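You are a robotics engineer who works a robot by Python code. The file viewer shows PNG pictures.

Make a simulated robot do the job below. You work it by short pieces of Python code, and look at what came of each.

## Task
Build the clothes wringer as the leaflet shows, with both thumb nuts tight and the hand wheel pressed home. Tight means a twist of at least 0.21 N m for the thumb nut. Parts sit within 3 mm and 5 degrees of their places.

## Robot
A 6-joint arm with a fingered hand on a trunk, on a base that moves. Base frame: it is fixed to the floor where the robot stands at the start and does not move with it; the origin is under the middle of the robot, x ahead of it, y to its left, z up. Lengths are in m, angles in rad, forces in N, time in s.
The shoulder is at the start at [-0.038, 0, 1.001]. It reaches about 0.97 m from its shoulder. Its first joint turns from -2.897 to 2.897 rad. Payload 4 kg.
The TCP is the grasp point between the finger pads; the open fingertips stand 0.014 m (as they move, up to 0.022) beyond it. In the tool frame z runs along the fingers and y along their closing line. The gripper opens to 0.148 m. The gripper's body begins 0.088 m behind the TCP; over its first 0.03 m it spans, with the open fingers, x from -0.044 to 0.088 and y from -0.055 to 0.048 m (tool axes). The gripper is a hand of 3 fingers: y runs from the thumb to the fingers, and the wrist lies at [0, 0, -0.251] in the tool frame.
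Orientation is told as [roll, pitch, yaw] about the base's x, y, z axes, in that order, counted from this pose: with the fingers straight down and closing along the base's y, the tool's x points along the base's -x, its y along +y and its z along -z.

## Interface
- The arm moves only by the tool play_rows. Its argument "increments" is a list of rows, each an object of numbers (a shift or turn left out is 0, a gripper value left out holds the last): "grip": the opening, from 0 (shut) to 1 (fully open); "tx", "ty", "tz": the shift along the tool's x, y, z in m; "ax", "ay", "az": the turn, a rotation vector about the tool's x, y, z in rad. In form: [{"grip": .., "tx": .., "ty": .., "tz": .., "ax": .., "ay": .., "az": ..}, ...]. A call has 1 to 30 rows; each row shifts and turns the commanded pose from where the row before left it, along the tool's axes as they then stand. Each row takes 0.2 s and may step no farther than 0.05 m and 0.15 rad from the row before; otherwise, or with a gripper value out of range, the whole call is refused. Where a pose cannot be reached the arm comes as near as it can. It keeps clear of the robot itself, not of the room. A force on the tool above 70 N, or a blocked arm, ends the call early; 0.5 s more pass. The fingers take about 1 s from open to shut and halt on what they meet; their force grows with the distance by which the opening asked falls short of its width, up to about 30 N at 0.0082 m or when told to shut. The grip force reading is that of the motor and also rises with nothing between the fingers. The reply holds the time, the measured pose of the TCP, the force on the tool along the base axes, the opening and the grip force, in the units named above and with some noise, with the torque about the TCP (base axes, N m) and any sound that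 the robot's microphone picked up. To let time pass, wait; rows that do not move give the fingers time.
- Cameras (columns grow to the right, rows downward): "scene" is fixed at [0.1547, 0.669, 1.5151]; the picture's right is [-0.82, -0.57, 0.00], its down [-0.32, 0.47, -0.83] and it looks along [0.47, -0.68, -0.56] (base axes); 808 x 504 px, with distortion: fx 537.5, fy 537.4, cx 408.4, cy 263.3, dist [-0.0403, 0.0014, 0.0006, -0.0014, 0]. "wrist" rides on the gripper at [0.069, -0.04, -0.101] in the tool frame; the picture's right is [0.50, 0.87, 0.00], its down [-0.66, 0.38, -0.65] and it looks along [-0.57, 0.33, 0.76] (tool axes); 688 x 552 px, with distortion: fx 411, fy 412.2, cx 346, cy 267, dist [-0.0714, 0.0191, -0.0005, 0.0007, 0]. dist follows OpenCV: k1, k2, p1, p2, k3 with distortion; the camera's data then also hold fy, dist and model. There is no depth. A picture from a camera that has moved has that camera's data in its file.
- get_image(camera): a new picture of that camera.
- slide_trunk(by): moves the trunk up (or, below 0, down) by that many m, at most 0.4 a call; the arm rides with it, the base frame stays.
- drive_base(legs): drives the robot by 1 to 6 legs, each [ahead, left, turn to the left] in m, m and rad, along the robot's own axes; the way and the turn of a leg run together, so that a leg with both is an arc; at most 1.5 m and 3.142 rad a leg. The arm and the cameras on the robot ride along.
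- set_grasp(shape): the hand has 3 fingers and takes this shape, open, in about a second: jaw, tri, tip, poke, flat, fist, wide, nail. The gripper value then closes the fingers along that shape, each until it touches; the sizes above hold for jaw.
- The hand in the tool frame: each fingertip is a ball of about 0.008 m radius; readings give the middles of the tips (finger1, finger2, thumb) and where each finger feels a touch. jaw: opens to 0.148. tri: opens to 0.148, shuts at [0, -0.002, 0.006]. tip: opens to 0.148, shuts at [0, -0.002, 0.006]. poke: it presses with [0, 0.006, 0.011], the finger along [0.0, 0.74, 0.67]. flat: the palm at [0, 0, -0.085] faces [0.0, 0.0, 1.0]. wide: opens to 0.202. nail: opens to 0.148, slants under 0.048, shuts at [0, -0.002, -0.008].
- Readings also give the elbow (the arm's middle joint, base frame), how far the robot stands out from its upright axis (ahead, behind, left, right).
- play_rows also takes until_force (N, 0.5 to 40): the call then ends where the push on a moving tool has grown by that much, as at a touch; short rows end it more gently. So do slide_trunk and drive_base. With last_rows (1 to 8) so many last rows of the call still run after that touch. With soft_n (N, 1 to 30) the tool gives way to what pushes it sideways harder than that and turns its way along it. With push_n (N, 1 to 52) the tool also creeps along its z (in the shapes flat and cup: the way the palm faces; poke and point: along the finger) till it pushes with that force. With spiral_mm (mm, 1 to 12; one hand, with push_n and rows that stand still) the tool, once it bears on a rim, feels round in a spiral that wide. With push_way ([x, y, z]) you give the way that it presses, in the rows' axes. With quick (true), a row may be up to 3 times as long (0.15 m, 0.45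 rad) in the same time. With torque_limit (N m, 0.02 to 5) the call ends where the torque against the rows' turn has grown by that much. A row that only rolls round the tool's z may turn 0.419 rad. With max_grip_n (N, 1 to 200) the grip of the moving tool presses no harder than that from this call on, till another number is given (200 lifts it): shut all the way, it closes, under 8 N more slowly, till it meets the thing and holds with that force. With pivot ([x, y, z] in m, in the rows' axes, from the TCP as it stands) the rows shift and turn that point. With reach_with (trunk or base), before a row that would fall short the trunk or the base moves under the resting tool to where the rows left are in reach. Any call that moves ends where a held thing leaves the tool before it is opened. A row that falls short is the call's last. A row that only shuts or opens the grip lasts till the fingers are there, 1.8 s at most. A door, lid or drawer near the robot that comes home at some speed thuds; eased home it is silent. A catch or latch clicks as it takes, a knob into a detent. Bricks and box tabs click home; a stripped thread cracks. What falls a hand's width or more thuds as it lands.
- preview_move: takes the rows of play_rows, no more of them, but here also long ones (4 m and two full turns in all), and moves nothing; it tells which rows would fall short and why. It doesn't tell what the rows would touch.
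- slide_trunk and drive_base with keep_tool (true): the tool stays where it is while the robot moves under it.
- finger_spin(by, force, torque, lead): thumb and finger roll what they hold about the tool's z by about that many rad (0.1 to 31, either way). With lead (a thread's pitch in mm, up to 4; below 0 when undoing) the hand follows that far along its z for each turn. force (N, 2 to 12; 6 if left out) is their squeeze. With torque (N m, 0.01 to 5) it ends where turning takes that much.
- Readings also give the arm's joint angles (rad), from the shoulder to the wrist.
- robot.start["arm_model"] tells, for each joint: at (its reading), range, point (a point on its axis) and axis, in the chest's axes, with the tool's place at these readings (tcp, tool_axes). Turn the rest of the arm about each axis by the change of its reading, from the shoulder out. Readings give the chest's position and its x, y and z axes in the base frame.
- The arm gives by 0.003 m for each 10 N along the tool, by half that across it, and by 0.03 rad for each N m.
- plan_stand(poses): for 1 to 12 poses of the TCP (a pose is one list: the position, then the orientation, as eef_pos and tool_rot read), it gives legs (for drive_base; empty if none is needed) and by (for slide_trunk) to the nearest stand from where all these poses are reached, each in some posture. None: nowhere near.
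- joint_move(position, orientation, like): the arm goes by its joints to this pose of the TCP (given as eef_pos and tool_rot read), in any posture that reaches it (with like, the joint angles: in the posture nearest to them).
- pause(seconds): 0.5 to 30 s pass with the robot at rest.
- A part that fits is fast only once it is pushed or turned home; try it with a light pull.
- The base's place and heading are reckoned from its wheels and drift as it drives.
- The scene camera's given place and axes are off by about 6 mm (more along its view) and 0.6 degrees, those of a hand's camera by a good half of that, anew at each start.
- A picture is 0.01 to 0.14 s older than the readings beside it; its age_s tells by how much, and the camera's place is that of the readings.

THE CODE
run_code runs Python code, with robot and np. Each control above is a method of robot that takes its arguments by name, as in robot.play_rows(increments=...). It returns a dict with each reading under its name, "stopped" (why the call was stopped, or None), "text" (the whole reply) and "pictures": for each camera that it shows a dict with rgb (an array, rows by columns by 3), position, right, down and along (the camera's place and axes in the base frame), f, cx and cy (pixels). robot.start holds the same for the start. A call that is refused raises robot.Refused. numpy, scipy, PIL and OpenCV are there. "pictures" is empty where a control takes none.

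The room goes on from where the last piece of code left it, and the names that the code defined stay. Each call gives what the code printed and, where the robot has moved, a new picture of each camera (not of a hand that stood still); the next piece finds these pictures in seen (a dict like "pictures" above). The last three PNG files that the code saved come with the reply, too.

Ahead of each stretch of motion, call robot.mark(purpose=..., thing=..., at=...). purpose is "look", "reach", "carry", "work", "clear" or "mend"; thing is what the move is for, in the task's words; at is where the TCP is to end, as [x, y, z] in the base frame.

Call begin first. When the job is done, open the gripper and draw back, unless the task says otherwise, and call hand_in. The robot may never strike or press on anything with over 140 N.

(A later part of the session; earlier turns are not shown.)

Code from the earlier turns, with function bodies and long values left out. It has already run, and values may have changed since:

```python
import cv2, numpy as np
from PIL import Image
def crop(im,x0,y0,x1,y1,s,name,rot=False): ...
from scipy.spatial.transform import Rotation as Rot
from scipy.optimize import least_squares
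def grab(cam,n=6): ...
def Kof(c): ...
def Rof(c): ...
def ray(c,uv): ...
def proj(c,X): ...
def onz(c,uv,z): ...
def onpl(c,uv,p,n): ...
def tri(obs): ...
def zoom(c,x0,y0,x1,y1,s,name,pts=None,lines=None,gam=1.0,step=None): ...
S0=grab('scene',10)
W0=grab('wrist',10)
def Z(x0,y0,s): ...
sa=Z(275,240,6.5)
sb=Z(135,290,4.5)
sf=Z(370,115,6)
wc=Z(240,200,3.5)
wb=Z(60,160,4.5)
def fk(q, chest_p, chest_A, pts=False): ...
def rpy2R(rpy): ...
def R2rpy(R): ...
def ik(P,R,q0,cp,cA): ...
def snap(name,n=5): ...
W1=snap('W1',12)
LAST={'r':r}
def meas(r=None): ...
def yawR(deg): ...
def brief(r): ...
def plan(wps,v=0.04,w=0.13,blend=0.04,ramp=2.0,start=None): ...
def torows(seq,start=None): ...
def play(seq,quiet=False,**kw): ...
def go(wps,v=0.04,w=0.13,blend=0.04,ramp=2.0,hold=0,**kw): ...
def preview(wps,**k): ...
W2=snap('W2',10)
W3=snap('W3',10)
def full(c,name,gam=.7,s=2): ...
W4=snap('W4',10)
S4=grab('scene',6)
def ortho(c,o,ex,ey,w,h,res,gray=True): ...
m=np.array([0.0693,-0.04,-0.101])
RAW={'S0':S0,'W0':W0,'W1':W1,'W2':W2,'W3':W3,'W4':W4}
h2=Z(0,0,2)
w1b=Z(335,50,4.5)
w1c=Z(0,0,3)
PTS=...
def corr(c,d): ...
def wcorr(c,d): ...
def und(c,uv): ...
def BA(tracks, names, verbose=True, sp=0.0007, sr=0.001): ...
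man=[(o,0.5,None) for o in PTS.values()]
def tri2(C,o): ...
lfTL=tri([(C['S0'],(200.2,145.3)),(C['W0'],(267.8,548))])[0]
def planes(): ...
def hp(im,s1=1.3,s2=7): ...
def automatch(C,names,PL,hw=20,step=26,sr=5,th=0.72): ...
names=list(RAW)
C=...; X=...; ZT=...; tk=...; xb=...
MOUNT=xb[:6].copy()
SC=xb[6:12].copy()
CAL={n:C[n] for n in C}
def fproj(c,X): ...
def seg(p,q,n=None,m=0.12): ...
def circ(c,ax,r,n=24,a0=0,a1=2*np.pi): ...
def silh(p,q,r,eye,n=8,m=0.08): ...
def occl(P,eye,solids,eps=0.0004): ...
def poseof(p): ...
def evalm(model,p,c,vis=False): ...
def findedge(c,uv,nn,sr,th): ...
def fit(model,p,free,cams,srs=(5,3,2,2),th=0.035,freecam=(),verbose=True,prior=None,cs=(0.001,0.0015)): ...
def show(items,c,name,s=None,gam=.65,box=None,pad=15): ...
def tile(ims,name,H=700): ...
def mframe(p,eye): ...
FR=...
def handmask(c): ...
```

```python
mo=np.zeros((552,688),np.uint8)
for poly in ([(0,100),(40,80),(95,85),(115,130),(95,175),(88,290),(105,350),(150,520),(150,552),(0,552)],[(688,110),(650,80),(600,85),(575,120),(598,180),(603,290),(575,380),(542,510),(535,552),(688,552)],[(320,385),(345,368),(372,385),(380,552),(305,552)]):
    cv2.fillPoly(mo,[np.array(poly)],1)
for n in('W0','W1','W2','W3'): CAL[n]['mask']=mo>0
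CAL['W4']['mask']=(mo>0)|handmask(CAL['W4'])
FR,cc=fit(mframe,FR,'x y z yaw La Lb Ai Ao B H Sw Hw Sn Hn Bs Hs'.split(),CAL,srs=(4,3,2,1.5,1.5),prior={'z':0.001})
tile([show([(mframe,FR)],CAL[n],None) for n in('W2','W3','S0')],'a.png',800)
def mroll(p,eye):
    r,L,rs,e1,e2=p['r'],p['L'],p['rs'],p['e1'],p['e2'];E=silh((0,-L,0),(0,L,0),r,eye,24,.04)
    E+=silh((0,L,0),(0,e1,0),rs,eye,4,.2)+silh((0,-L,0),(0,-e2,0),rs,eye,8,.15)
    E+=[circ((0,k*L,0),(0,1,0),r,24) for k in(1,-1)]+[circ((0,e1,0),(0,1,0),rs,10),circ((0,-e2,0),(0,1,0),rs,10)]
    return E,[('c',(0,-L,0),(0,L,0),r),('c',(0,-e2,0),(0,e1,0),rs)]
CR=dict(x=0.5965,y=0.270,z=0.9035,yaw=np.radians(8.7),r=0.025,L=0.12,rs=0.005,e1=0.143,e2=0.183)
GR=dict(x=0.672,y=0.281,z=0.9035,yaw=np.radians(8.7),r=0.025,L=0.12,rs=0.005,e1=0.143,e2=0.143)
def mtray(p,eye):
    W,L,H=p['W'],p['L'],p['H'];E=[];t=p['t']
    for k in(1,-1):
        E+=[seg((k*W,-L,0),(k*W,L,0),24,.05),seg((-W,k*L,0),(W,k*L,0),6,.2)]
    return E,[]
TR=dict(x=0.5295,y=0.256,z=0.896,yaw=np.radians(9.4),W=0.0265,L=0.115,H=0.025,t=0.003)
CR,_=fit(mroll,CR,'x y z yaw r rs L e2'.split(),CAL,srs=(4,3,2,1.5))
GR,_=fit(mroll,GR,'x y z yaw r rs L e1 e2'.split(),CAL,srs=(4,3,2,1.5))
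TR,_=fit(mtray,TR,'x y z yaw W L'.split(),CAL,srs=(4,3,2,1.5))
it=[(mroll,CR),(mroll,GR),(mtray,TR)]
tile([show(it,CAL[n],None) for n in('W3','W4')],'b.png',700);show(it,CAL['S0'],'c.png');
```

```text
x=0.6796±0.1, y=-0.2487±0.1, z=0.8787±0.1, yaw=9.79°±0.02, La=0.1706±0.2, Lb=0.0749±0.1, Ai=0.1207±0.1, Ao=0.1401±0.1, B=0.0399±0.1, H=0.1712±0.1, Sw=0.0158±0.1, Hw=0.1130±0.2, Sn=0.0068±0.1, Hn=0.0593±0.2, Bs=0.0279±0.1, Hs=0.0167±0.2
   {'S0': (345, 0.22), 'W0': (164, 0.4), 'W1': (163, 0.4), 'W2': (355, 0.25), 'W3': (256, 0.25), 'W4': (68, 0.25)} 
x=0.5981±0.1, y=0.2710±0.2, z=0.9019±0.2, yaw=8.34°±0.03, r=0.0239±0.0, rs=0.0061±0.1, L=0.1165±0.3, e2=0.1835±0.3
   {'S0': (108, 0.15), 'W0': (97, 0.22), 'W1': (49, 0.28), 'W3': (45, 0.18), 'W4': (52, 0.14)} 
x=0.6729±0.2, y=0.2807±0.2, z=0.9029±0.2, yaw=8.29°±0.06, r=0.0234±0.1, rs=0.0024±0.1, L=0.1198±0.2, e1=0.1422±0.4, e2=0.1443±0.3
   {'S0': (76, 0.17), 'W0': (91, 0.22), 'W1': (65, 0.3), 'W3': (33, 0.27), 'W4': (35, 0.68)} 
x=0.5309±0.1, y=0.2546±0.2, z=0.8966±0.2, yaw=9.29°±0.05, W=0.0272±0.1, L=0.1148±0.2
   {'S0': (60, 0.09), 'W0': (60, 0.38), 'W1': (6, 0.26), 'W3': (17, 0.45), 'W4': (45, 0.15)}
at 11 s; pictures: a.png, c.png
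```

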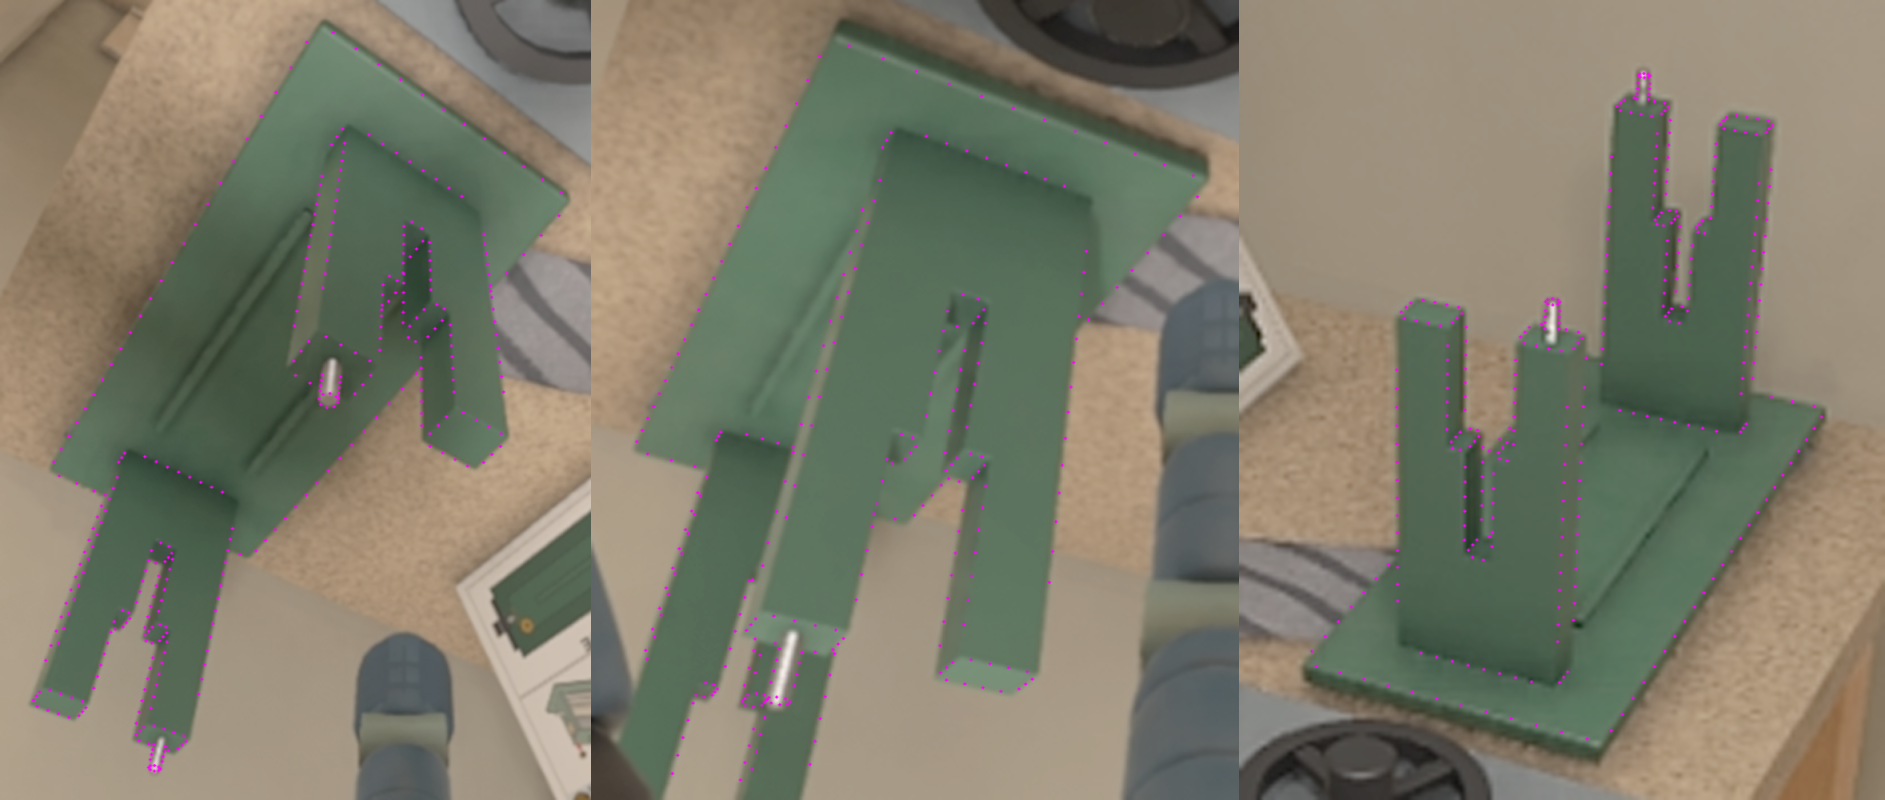

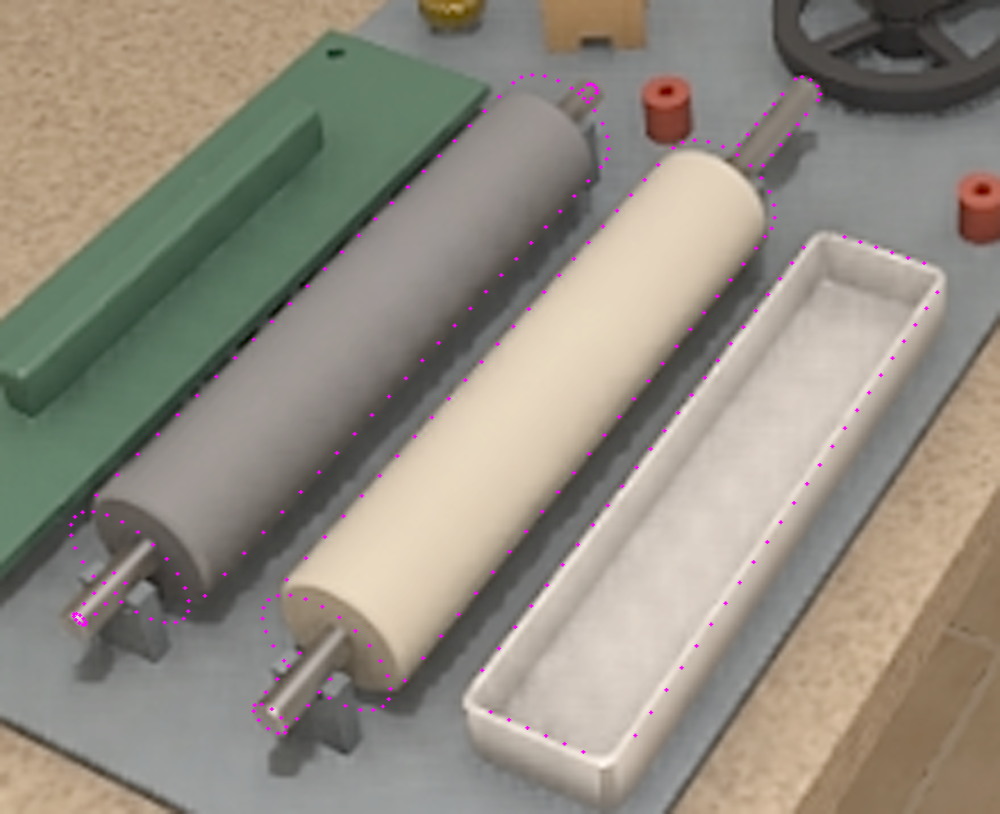

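```python
CR.update(L=0.11,rs=0.006,r=0.024,e1=0.143,e2=0.183);GR.update(L=0.11,rs=0.006,r=0.024,e1=0.143,e2=0.143)
CR,_=fit(mroll,CR,'x y z yaw r L e1 e2'.split(),CAL,srs=(4,3,2,1.5))
GR,_=fit(mroll,GR,'x y z yaw r L e1 e2'.split(),CAL,srs=(4,3,2,1.5))
it=[(mroll,CR),(mroll,GR),(mtray,TR)]
tile([show(it,CAL[n],None) for n in('W3','W4')],'b.png',700)
oF,RF=poseof(FR);toF=lambda X:RF.T@(np.array(X)-oF)
for zz in (0.0,0.004): print('rails',[toF(onz(CAL['W1'],w1c(*uv),FR['z']+zz)).round(4) for uv in[(905,155),(855,333),(347,160)]],[toF(onz(CAL['W2'],h2(*uv),FR['z']+zz)).round(4) for uv in[(600,349),(458,552),(546,594)]])
o=oF+RF@[0.08,0.18,0.003]
tile([(255*(ortho(CAL[n],o,-RF[:,1],-RF[:,0],720,320,0.0005,False)/255.)**.55).astype(np.uint8).transpose(1,0,2).copy() for n in('W0','W1','W2','S0')],'a.png',900)
# wall: door trim foot and skirting
for nm,obs in {'trimfoot':[('S0',Z(380,60,2.5)(404,958)),('W2',h2(387,127)),('W3',h2(346,289))],'skirt top':[('S0',Z(380,60,2.5)(366,860)),('W2',h2(403,190))],'tablecorner':[('S0',Z(380,60,2.5)(369,384)),('W2',h2(250,545))]}.items():
    X_,e=tri([(CAL[n],uv) for n,uv in obs]);print(nm,X_,e,toF(X_))
print([onz(CAL['S0'],Z(380,60,2.5)(*uv),0).round(3) for uv in [(106,850),(352,935),(404,958),(780,1082)]])
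print([onz(CAL['S0'],Z(380,60,2.5)(*uv),0.1).round(3) for uv in [(143,782),(366,860)]])
```

```text
x=0.5984±0.1, y=0.2695±0.2, z=0.9018±0.2, yaw=8.34°±0.03, r=0.0239±0.0, L=0.1094±0.2, e1=0.1444±0.4, e2=0.1821±0.3
   {'S0': (114, 0.17), 'W0': (111, 0.2), 'W1': (50, 0.25), 'W3': (50, 0.21), 'W4': (59, 0.1)} 
x=0.6741±0.2, y=0.2805±0.2, z=0.9012±0.2, yaw=8.30°±0.05, r=0.0238±0.1, L=0.1093±0.2, e1=0.1454±0.4, e2=0.1442±0.3
   {'S0': (91, 0.17), 'W0': (106, 0.35), 'W1': (64, 0.42), 'W3': (43, 0.26), 'W4': (49, 0.23)} 
rails [array([-0.0302,  0.0894,  0.    ]), array([0.0339, 0.0894, 0.    ]), array([ 0.0339, -0.0905,  0.    ])] [array([-0.0293,  0.0876,  0.    ]), array([-0.0301, -0.0919,  0.    ]), array([ 0.0356, -0.0922,  0.    ])]
rails [array([-0.0312,  0.0895,  0.004 ]), array([0.0323, 0.0895, 0.004 ]), array([ 0.0324, -0.0888,  0.004 ])] [array([-0.0301,  0.0896,  0.004 ]), array([-0.0308, -0.0881,  0.004 ]), array([ 0.0342, -0.0884,  0.004 ])]
trimfoot [ 0.42   -0.5345 -0.0172] [array([-0. , -0.7]), array([-0.6,  0.5]), array([ 0.6, -1.2])] [-0.3043 -0.2375 -0.8959]
skirt top [ 0.4929 -0.5165  0.1483] [array([-0.3,  0.1]), array([-0.4, -0. ])] [-0.2295 -0.2322 -0.7303]
tablecorner [ 0.565  -0.4622  0.8592] [array([-0.2,  0.2]), array([-0.5,  0.2])] [-0.1492 -0.1909 -0.0195]
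[array([ 0.85 , -0.449,  0.   ]), array([ 0.49 , -0.514,  0.   ]), array([ 0.416, -0.519,  0.   ]), array([-0.05 , -0.608,  0.   ])]
[array([ 0.829, -0.511,  0.1  ]), array([ 0.504, -0.559,  0.1  ])]
at 11 s; pictures: a.png
```

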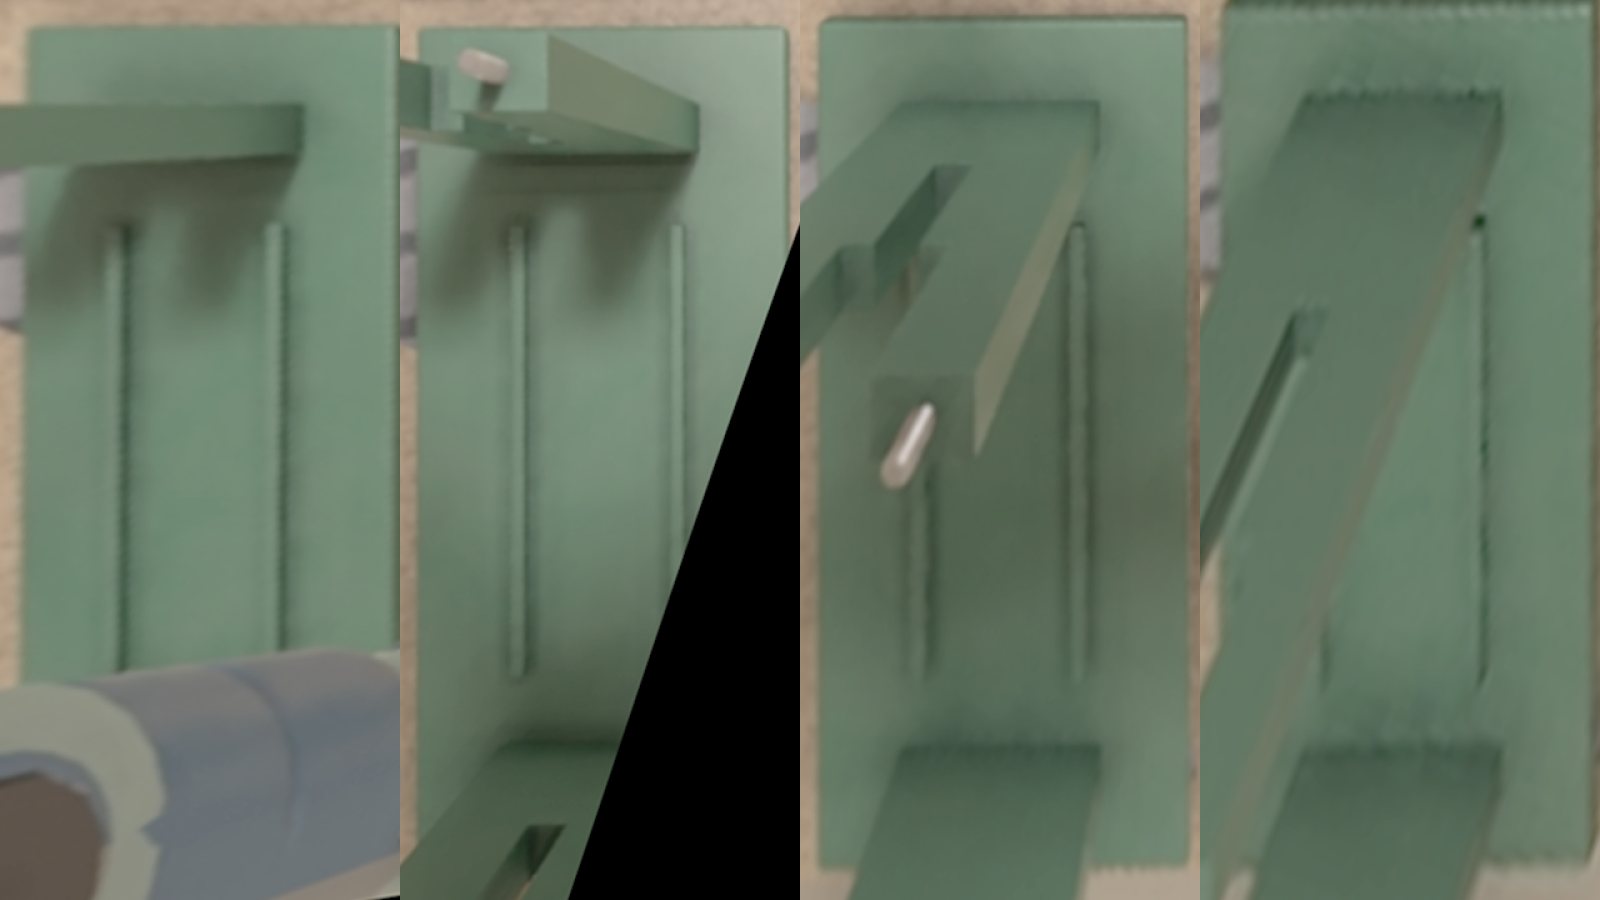

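```python
# nominal camera in tool frame
th=np.arcsin(0.6547);e=np.array([np.cos(np.radians(30)),-np.sin(np.radians(30)),0])
al=-e*np.sin(th)+np.array([0,0,np.cos(th)]);ri=np.array([0.5,np.sqrt(.75),0]);dn=np.cross(al,ri)
CT0=dict(W4,position=np.array([0.0693,-0.04,-0.101]),right=ri,down=dn,along=al);print(ri,dn,al)
CT=corr(CT0,MOUNT)
def rz(uv,ang,off):
    d=np.array([np.cos(np.radians(ang)),np.sin(np.radians(ang)),0]);n=np.array([-d[1],d[0],0]);n*=np.sign(n@CT['position'])
    X=onpl(CT,uv,n*off,n);return np.array([X@d,X[2]]).round(4)
for off in(0.007,0.009):
    print('open thumb',rz(h2(25,502),-90,off),rz(h2(91,281),-90,off),'f1',rz(h2(1345,510),30,off),rz(h2(1282,283),30,off))
    print('0.6 thumb',rz(h2(20,502),-90,off),rz(h2(305,373),-90,off),'f1',rz(h2(1297,509),30,off),rz(h2(1094,345),30,off))
def sph(c,X,r):
    d=X-c['position'];D=np.linalg.norm(d);d/=D;return fproj(c,circ(X-d*r*r/D,d,r*np.sqrt(1-r*r/D/D),60)[0])
zoom(W4,80,120,600,420,2.5,'a.png',lines=[sph(CT,np.array(t),0.008) for t in LAST['r']['fingertips']],gam=.7)
```

```text
[0.5   0.866 0.   ] [-0.6546  0.3779 -0.6547] [-0.567   0.3273  0.7559]
open thumb [ 0.0693 -0.049 ] [ 0.0808 -0.0172] f1 [ 0.0678 -0.0487] [ 0.0794 -0.016 ]
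0.6 thumb [ 0.0696 -0.0492] [ 0.0569 -0.0169] f1 [ 0.0649 -0.0468] [ 0.0596 -0.0123]
open thumb [ 0.0684 -0.0506] [ 0.0795 -0.0198] f1 [ 0.0669 -0.0503] [ 0.0782 -0.0186]
0.6 thumb [ 0.0687 -0.0508] [ 0.0564 -0.0195] f1 [ 0.0641 -0.0485] [ 0.059  -0.0151]
at 11 s; pictures: a.png
```

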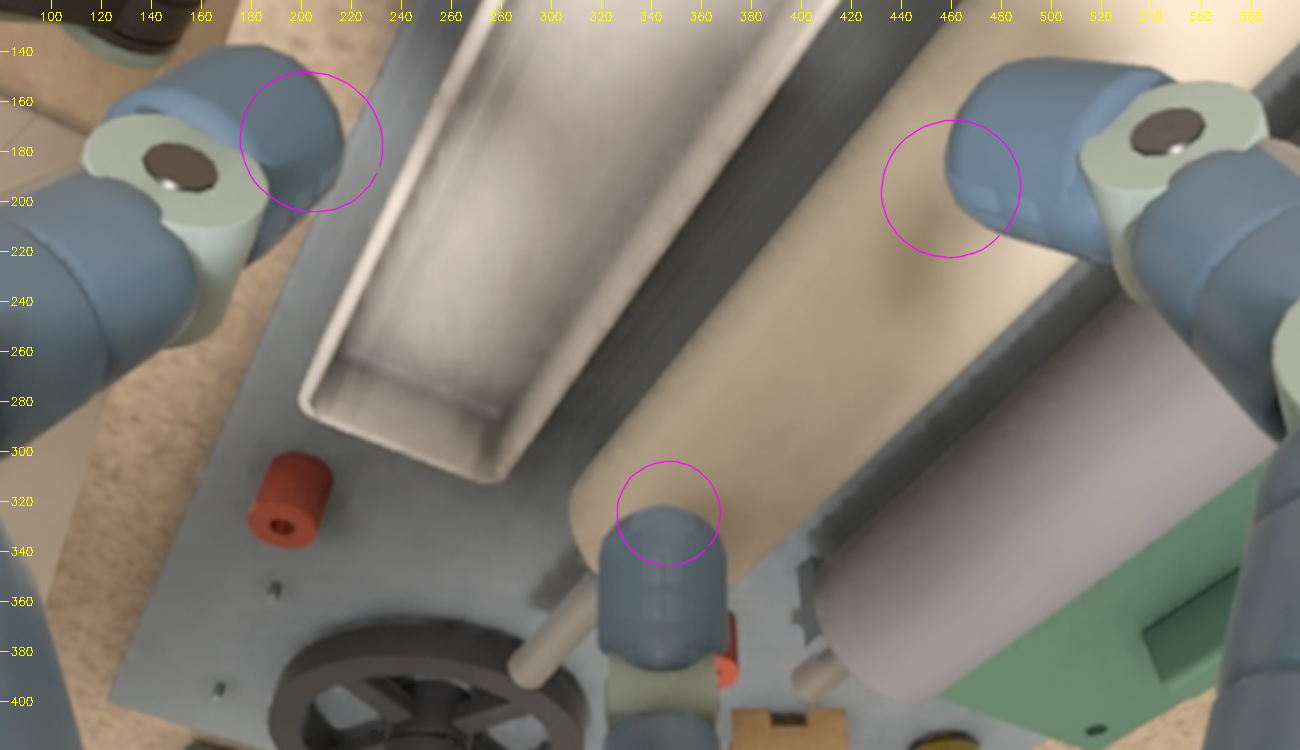

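```python
zoom(W1,0,40,688,440,1.8,'a.png',lines=[sph(CT,np.array(t),0.008) for t in robot.start['fingertips']],gam=.7)
def scal(c): return corr(c,SC)
S4c=scal(S4);p,R=meas()
zoom(S4c,280,300,410,400,8,'b.png',lines=[sph(S4c,p+R@np.array(t),0.008) for t in LAST['r']['fingertips']],pts=fproj(S4c,[p+R@np.array(t) for t in [[0,-0.0566,-0.018],[0,-0.069,-0.05],[.059*.866,.059*.5,-0.0135],[.0645*.866,.0645*.5,-0.0475]]]),gam=.7)
p,R=meas(robot.start)
zoom(CAL['S0'],540,60,700,180,7,'c.png',lines=[sph(CAL['S0'],p+R@np.array(t),0.008) for t in robot.start['fingertips']],gam=.7)
```

```text
at 11 s; pictures: a.png, b.png, c.png
```

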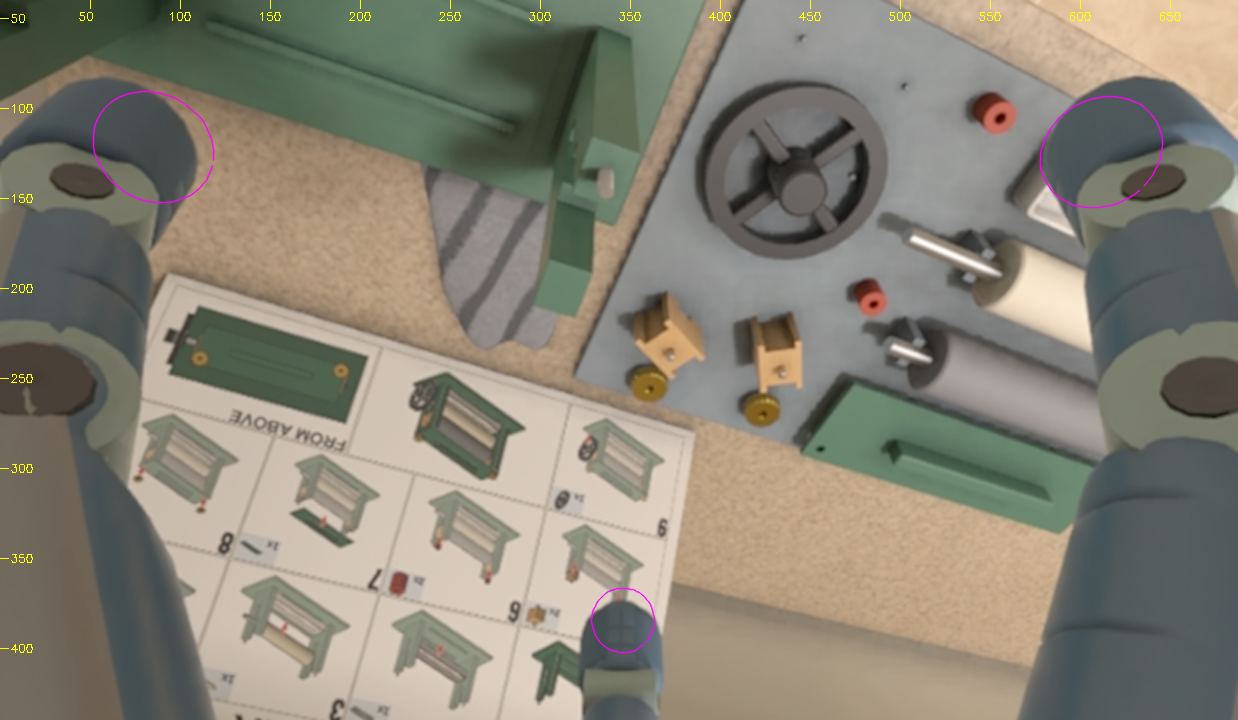

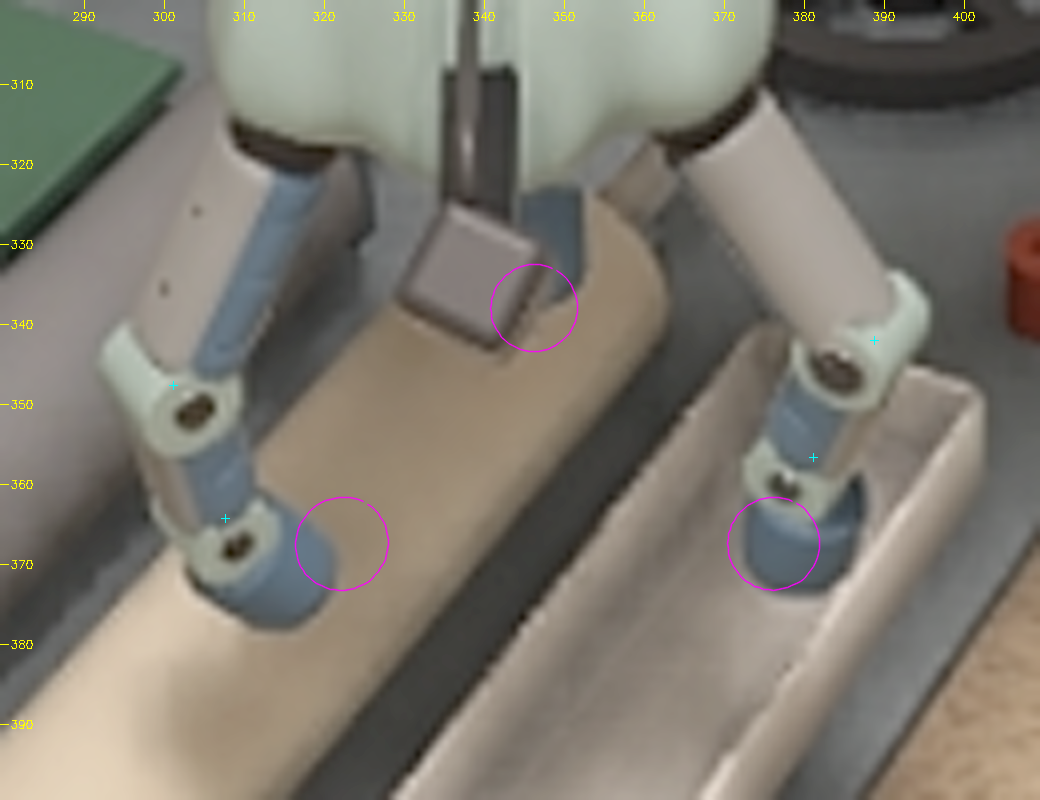

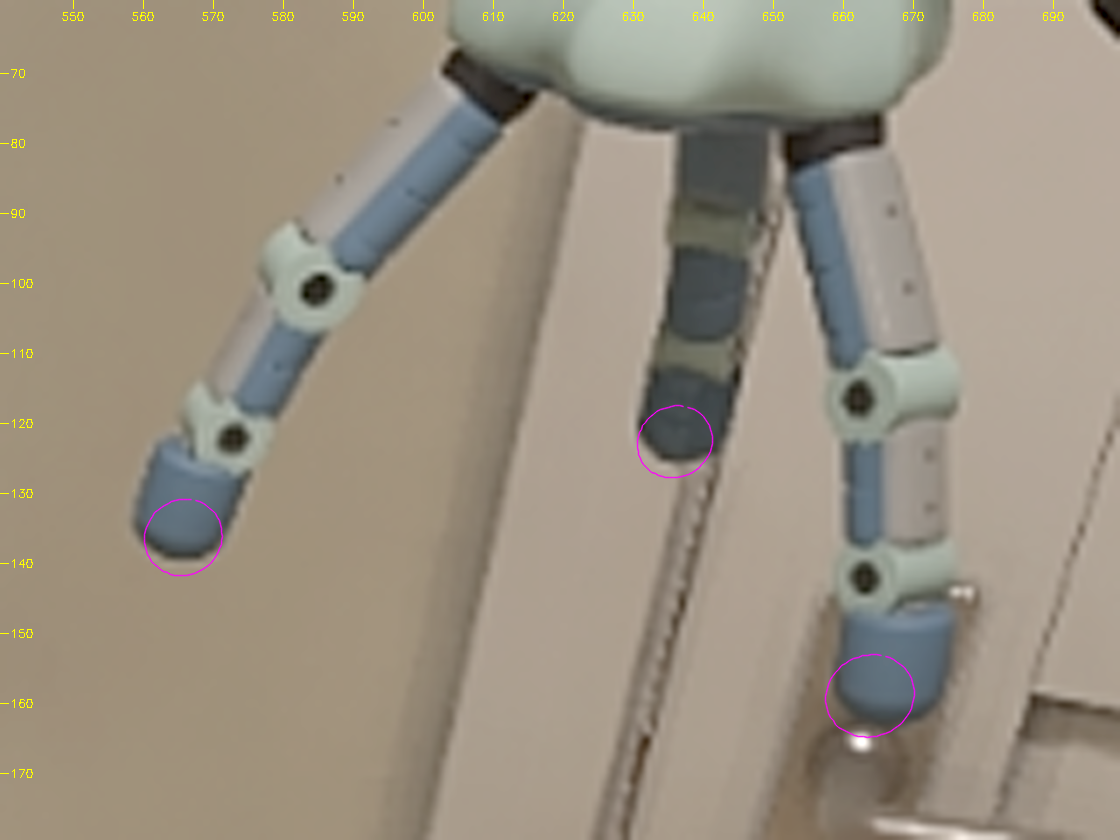

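```python
r=robot.pause(seconds=0.5);LAST['r']=r;brief(r)
W5=snap('W5',4);p,R=meas();print(W5['position']-R@m, np.abs(W5['rgb'].astype(float)-W4['rgb']).mean())
zoom(W5,80,120,600,420,2.5,'a.png',lines=[sph(CT,np.array(t),0.008) for t in r['fingertips']],gam=.7)
```

```text
t 12.0 pos [0.5375, 0.2592, 0.9744] rpy° [ -0.11   0.17 -80.33] F [0.0, 0.3, -0.3] M [0.02, -0.01, 0.0] open 0.0878 gf 0.0 stop None
    mean force: [0.07, -0.16, -0.22] | fingertips: [[0.0445, 0.0258, 0.0057], [-0.045, 0.0262, 0.006], [-0.0002, -0.0519, 0.0059]] | joint angles: [-0.768, 0.131, 0.0, 2.145, -0.152, 0.761, 0.703]
[0.5389 0.2612 0.9743] 5.841081760476351
at 12 s; pictures: scene, wrist, a.png
```

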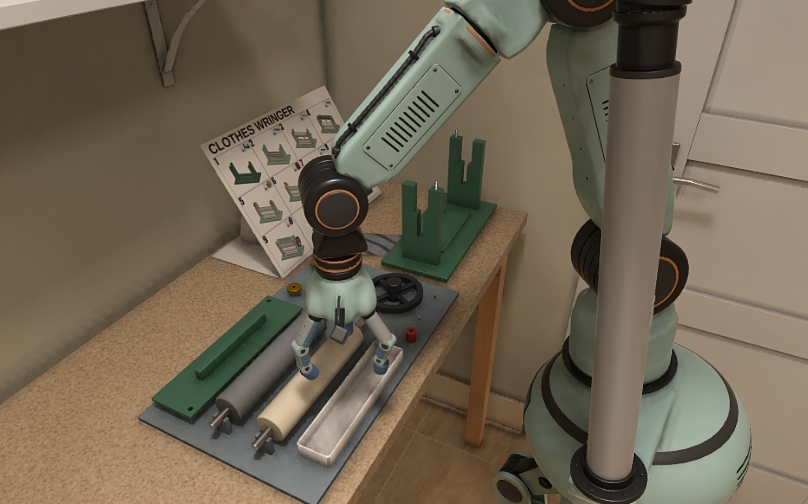

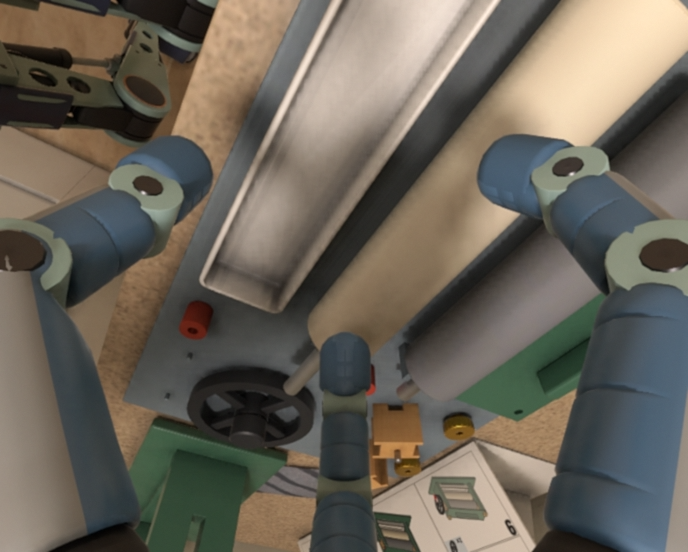

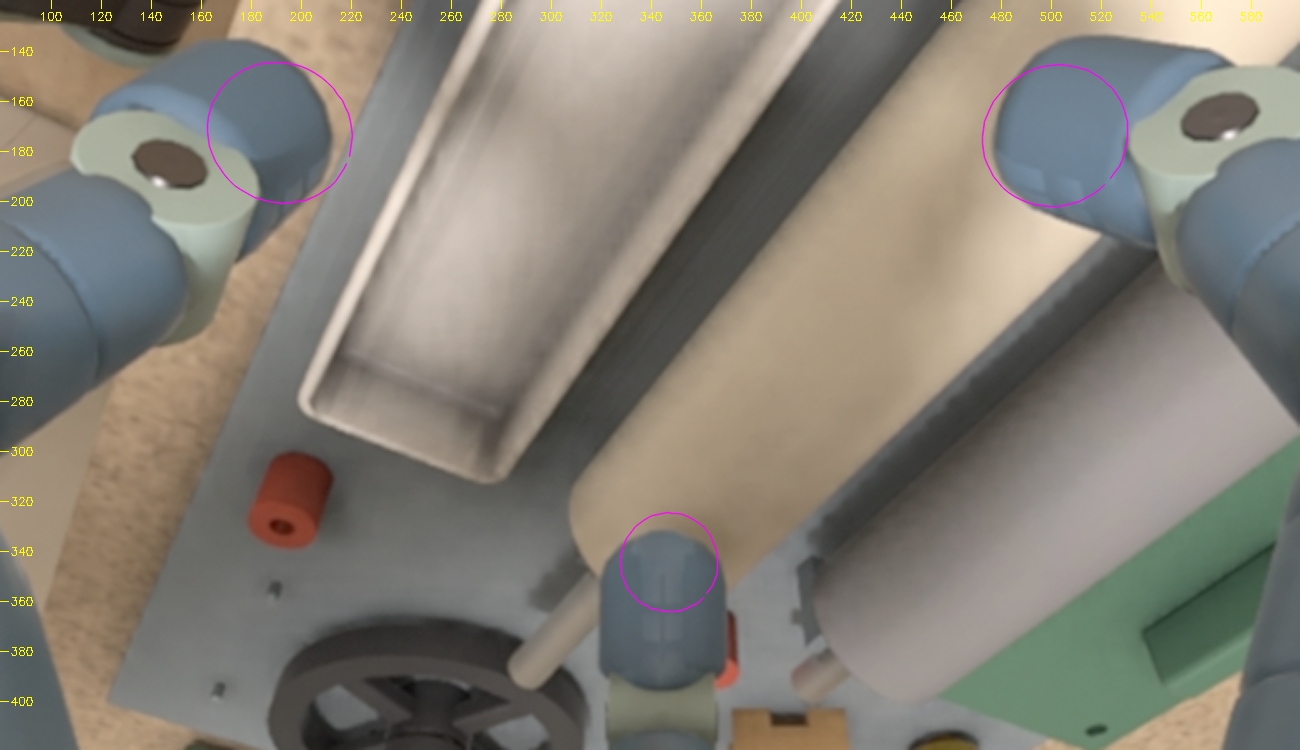

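```python
EEF={'W1':[0.5942,-0.1361,1.2257],'W2':[0.5804,-0.0395,1.1756],'W3':[0.5536,0.1509,1.0694],'W4':[0.5375,0.2593,0.9744]}
RAW0=dict(RAW);RCT=np.array([ri,dn,al])
def toolR(c): return Rof(c).T@RCT
print('camera places, loose prior');_=BA(man+tk,names,sp=0.003)
for n,p in EEF.items():
    RAW[n]=dict(RAW0[n],position=np.array(p)+toolR(RAW0[n])@m);print(n,(RAW[n]['position']-RAW0[n]['position'])*1e3)
print('eef places, loose prior');_=BA(man+tk,names,sp=0.003)
```

```text
camera places, loose prior
mount [ 0.1624 -0.565  -0.381   1.2852 -3.2004 -2.922 ] sd [1.6 1.8 1.8 0.8 2.5 2.9]
scene [ 1.6869 -2.3566  1.1331 -7.1486  3.542  -2.2096]
W0 [-0.15 -0.11  0.17 -0.64  1.2   0.15] n 161 med err 0.02
W1 [-0.21 -0.97 -0.64 -0.05  0.03 -0.12] n 214 med err 0.01
W2 [ 0.04  0.76  0.51  0.14 -0.58 -0.7 ] n 93 med err 0.03
W3 [ 0.49  1.5  -0.13 -0.85  0.59  0.8 ] n 66 med err 0.04
W4 [-0.3  -0.9   0.08  0.66  0.09  0.02] n 25 med err 0.04
S0 err 0.02629998775894385
table z 0.8633921804575133 0.00018066166082014078
W1 [-0.8563 -1.6377  0.1835]
W2 [-1.0291  0.2705  1.0119]
W3 [-1.3198  2.2887 -0.2179]
W4 [-1.3602 -1.8934  0.1118]
eef places, loose prior
mount [ 0.3543 -0.2396 -0.0686  1.24   -3.1575 -3.0297] sd [1.5 1.8 1.8 0.8 2.3 2.7]
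scene [ 2.4976 -2.3488  0.4433 -7.0934  3.448  -2.2837]
W0 [-1.28 -0.99  0.52 -0.7   1.25  0.15] n 161 med err 0.02
W1 [-0.32 -0.17 -0.49 -0.09  0.05 -0.12] n 214 med err 0.01
W2 [-0.06  0.34 -0.19  0.13 -0.57 -0.71] n 93 med err 0.03
W3 [ 0.67 -0.78  0.3  -0.89  0.57  0.78] n 66 med err 0.04
W4 [-0.11  1.02  0.13  0.69  0.07  0.05] n 25 med err 0.04
S0 err 0.02640724706972986
table z 0.8634208024666779 0.00017989216226294436
at 12 s; pictures: none, as the robot has not moved
```

```python
RAW=dict(RAW0)
for n,p in EEF.items(): RAW[n]=dict(RAW0[n],position=0.6*(np.array(p)+toolR(RAW0[n])@m)+0.4*RAW0[n]['position'])
xb,C,X=BA(man+tk,names,sp=0.0007,verbose=True)
MOUNT=xb[:6].copy();SC=xb[6:12].copy();CT=corr(CT0,MOUNT)
for n in C: CAL[n]=dict(C[n],**({'mask':CAL[n]['mask']} if 'mask' in CAL[n] else {}))
FR.update(La=.17,Lb=.075,Ai=.12,Ao=.14,B=.04,Sw=.016,Sn=.007,Bs=.028)
FR,_=fit(mframe,FR,'x y z yaw H Hw Hn Hs'.split(),CAL,srs=(2,1.5,1.5))
CR,_=fit(mroll,CR,'x y z yaw r L e1 e2'.split(),CAL,srs=(2,1.5));GR,_=fit(mroll,GR,'x y z yaw r L e1 e2'.split(),CAL,srs=(2,1.5))
TR,_=fit(mtray,TR,'x y z yaw W L'.split(),CAL,srs=(2,1.5))
def look(name,n=4):
    d=snap(name,n);p,R=meas();R=toolR(d)
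    RAW[name]=dict(d,position=0.6*(p+R@m)+0.4*d['position']);c=corr(RAW[name],MOUNT)
    c['tool']=(RAW[name]['position']-R@m,R);c['tips']=LAST['r']['fingertips'];CAL[name]=c;return c
oT,RT=poseof(TR);Rg=yawR(np.degrees(TR['yaw'])-90)
pg=oT+RT@[-0.0228,0,0];pg[2]=TR['z']-0.004;print(pg)
robot.mark(purpose='reach',thing='drip tray',at=pg.tolist())
r=go([(pg+[0,0,0.035],Rg,0.22)],v=0.02,hold=1,quiet=True)
r=go([(pg,Rg,None)],v=0.015,until_force=6)
```

```text
mount [ 0.4279 -0.9701 -0.6909  1.2051 -3.1686 -2.9585] sd [0.9 1.4 1.5 0.8 1.7 2. ]
scene [ 2.4038 -1.8556 -0.4293 -7.0266  3.4539 -2.2165]
W0 [-0.87 -0.24  0.56 -0.78  1.22  0.14] n 161 med err 0.02
W1 [-0.02 -0.1  -0.32 -0.18  0.12 -0.12] n 214 med err 0.01
W2 [-0.11  0.14  0.18  0.11 -0.63 -0.7 ] n 93 med err 0.03
W3 [ 0.4  -0.1   0.1  -0.9   0.46  0.84] n 66 med err 0.04
W4 [-0.25  0.08  0.02  0.67  0.12 -0.02] n 25 med err 0.04
S0 err 0.026467099958238198
table z 0.8631449860410616 0.00018044310531413897
x=0.6796±0.0, y=-0.2485±0.1, z=0.8794±0.1, yaw=9.79°±0.02, H=0.1710±0.2, Hw=0.1128±0.2, Hn=0.0589±0.2, Hs=0.0165±0.2
   {'S0': (346, 0.26), 'W0': (165, 0.39), 'W1': (165, 0.37), 'W2': (351, 0.28), 'W3': (254, 0.31), 'W4': (68, 0.33)} 
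x=0.5983±0.1, y=0.2692±0.2, z=0.9022±0.1, yaw=8.38°±0.03, r=0.0239±0.0, L=0.1092±0.2, e1=0.1441±0.4, e2=0.1820±0.3
   {'S0': (114, 0.14), 'W0': (110, 0.22), 'W1': (50, 0.24), 'W3': (50, 0.17), 'W4': (60, 0.13)} 
x=0.6738±0.2, y=0.2801±0.2, z=0.9018±0.2, yaw=8.35°±0.05, r=0.0238±0.1, L=0.1091±0.2, e1=0.1451±0.5, e2=0.1441±0.3
   {'S0': (91, 0.19), 'W0': (106, 0.35), 'W1': (62, 0.41), 'W3': (44, 0.28), 'W4': (49, 0.24)} 
x=0.5308±0.1, y=0.2542±0.2, z=0.8971±0.2, yaw=9.35°±0.05, W=0.0272±0.1, L=0.1147±0.2
   {'S0': (60, 0.1), 'W0': (60, 0.36), 'W1': (6, 0.31), 'W3': (17, 0.36), 'W4': (45, 0.26)} 
[0.5083 0.2505 0.8931]
t 15.5 pos [0.5071, 0.2502, 0.8937] rpy° [ -0.17   0.17 -80.33] F [1.0, 0.2, 0.9] M [-0.03, 0.02, 0.01] open 0.0332 gf 0.1 stop None
    fingertips: [[0.0212, 0.0122, 0.0068], [-0.0215, 0.0118, 0.0057], [-0.0001, -0.0239, 0.0062]] | joint angles: [-0.78, 0.257, 0.0, 2.295, -0.227, 0.492, 0.806] | joints allow a turn about the tool's z of: [2.094, -3.84]
at 16 s; pictures: scene, wrist
```

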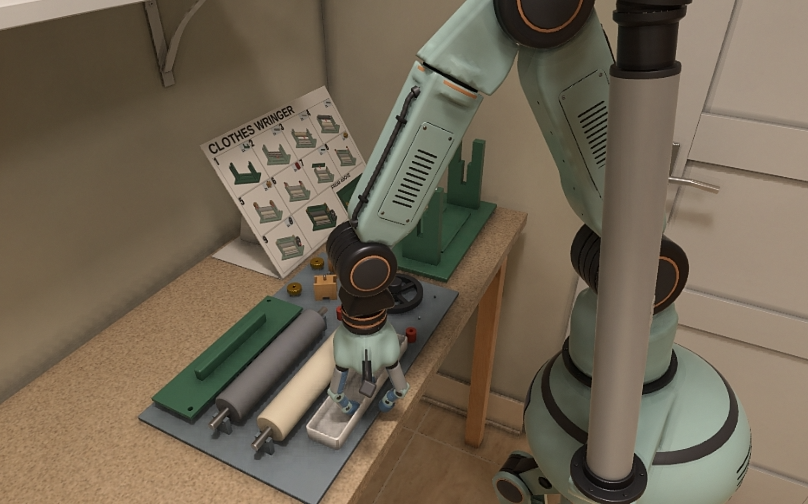

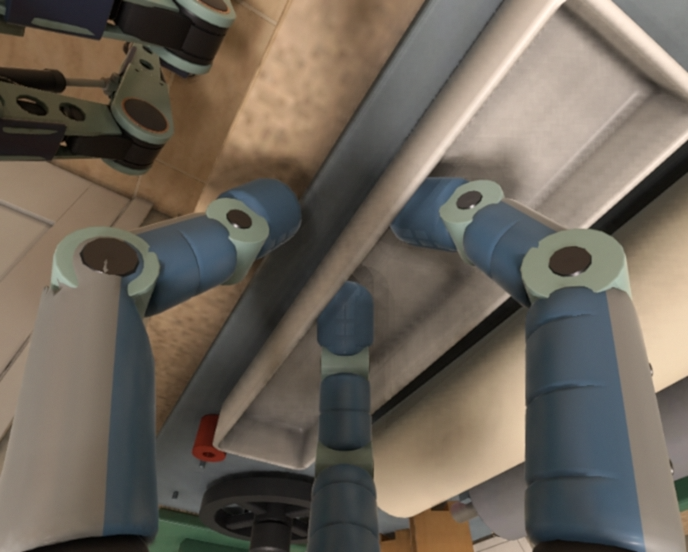

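```python
W6=look('W6');S6=scal(grab('scene',6))
show([(mtray,TR)],S6,'a.png',box=(285,320,430,480));show([(mtray,TR)],W6,'b.png',box=(0,0,688,552),s=1.8);print(LAST['r']['text'])
```

```text
time: 15.5
eef_pos: [0.5071, 0.2502, 0.8937]
tool_rot: [-0.003, 0.003, -1.402]
contact_force: [1.0, 0.2, 0.9]
moment: [-0.03, 0.02, 0.01]
opening: 0.0332
grasp_force: 0.1
shape: jaw
fingertips: [[0.0212, 0.0122, 0.0068], [-0.0215, 0.0118, 0.0057], [-0.0001, -0.0239, 0.0062]]
joint angles: [-0.78, 0.257, 0.0, 2.295, -0.227, 0.492, 0.806]
elbow: [0.3916, 0.092, 1.4341]
joints allow a turn about the tool's z of: [2.094, -3.84]
trunk travel left (down, up): [-0.25, 0.067]
robot x, y, heading: [0.2787, -0.0027, -0.001]
stands out: [0.29, 0.293, 0.352, 0.26]
chest position: [0.2164, -0.0013, 1.102]
chest axes: [[0.988, 0.0008, -0.1543], [-0.0008, 1.0, 0.0], [0.1543, 0.0001, 0.988]]
at 16 s; pictures: a.png, b.png
```

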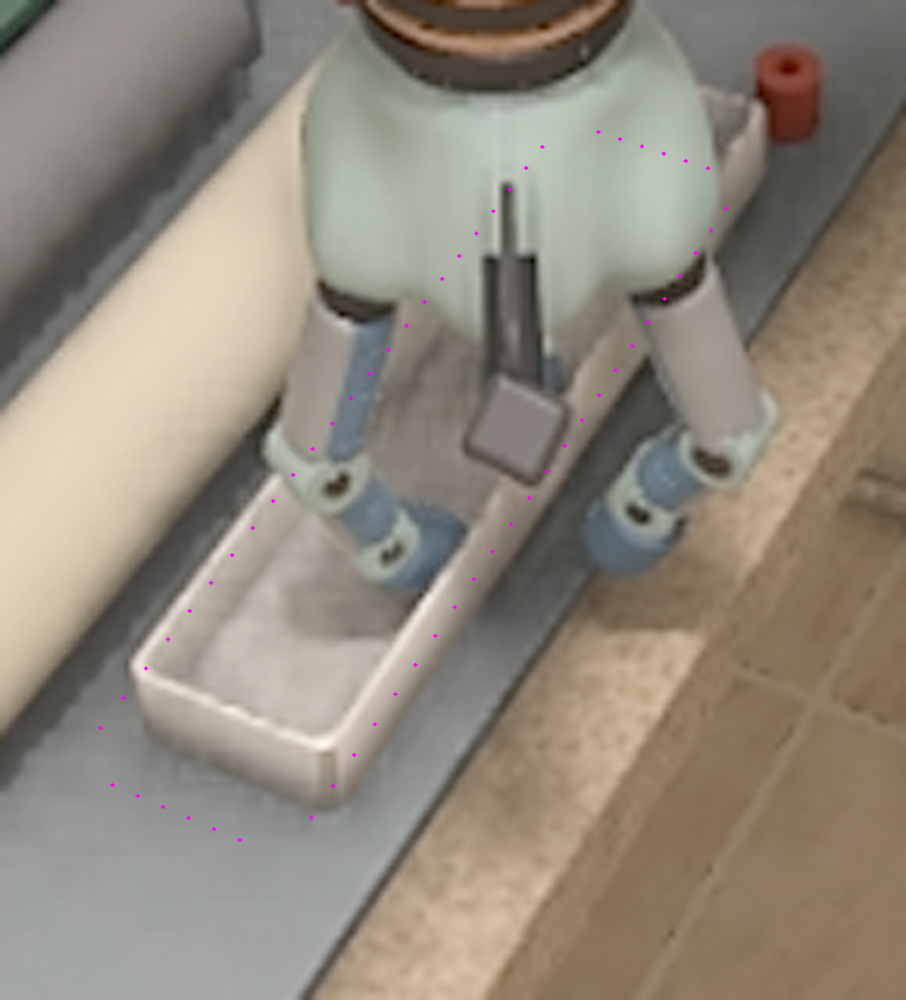

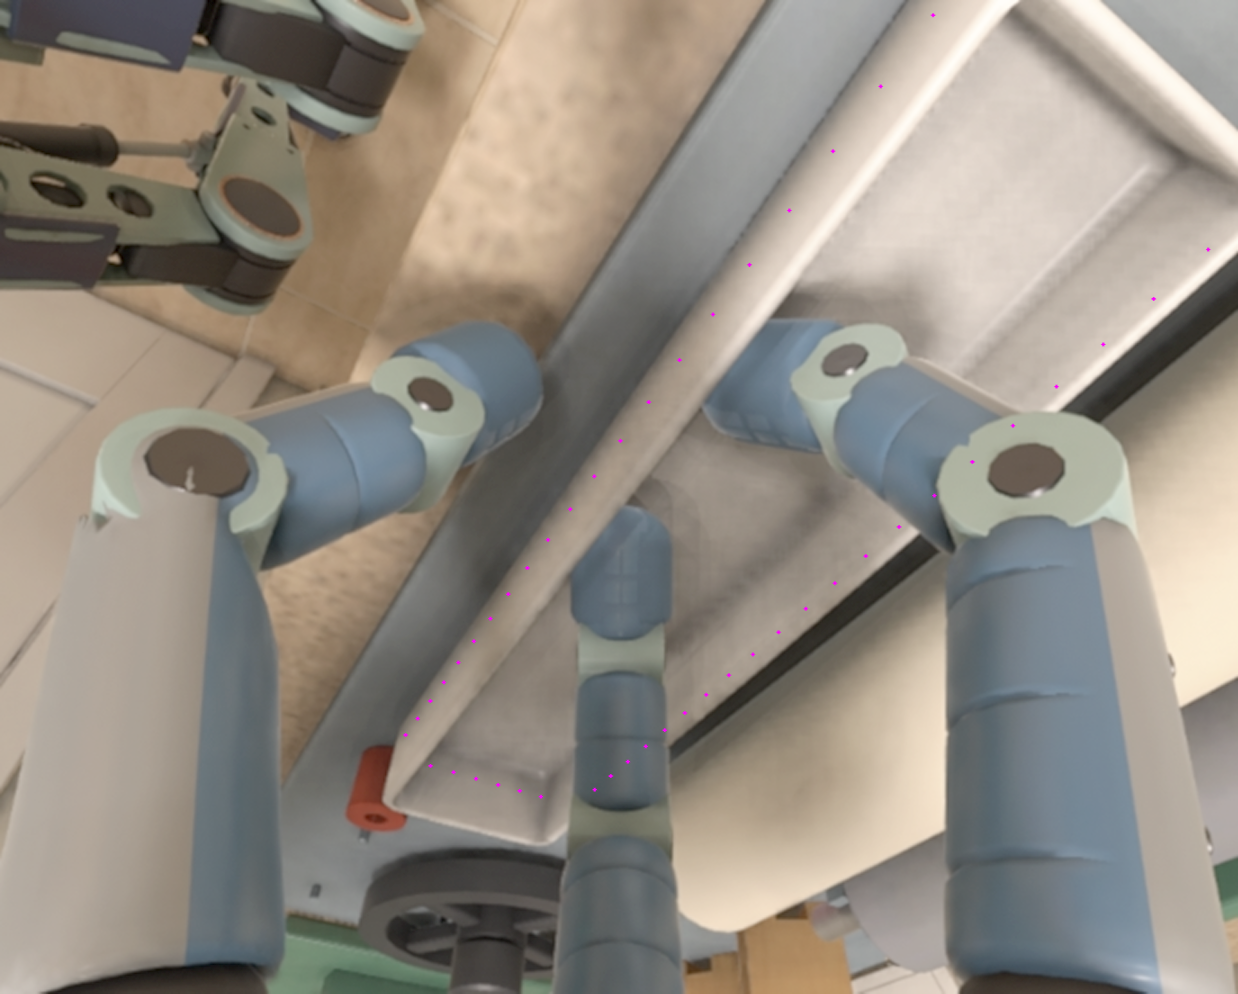

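```python
W6['mask']=handmask(W6);S6['mask']=np.zeros((504,808),bool);S6['mask'][320:415,332:402]=True
T2=dict(TR,x=TR['x']+0.0065,y=TR['y']-0.021)
T2,_=fit(mtray,T2,'x y yaw'.split(),{'W6':W6,'S6':S6},srs=(6,4,2,1.5))
tile([show([(mtray,T2)],S6,None,box=(285,320,430,480)),show([(mtray,T2)],W6,None,box=(0,0,688,552),s=1.8)],'a.png',800)
```

```text
x=0.5385±0.1, y=0.2281±0.1, yaw=8.59°±0.06
   {'W6': (26, 0.55), 'S6': (22, 0.31)}
at 16 s; pictures: a.png
```

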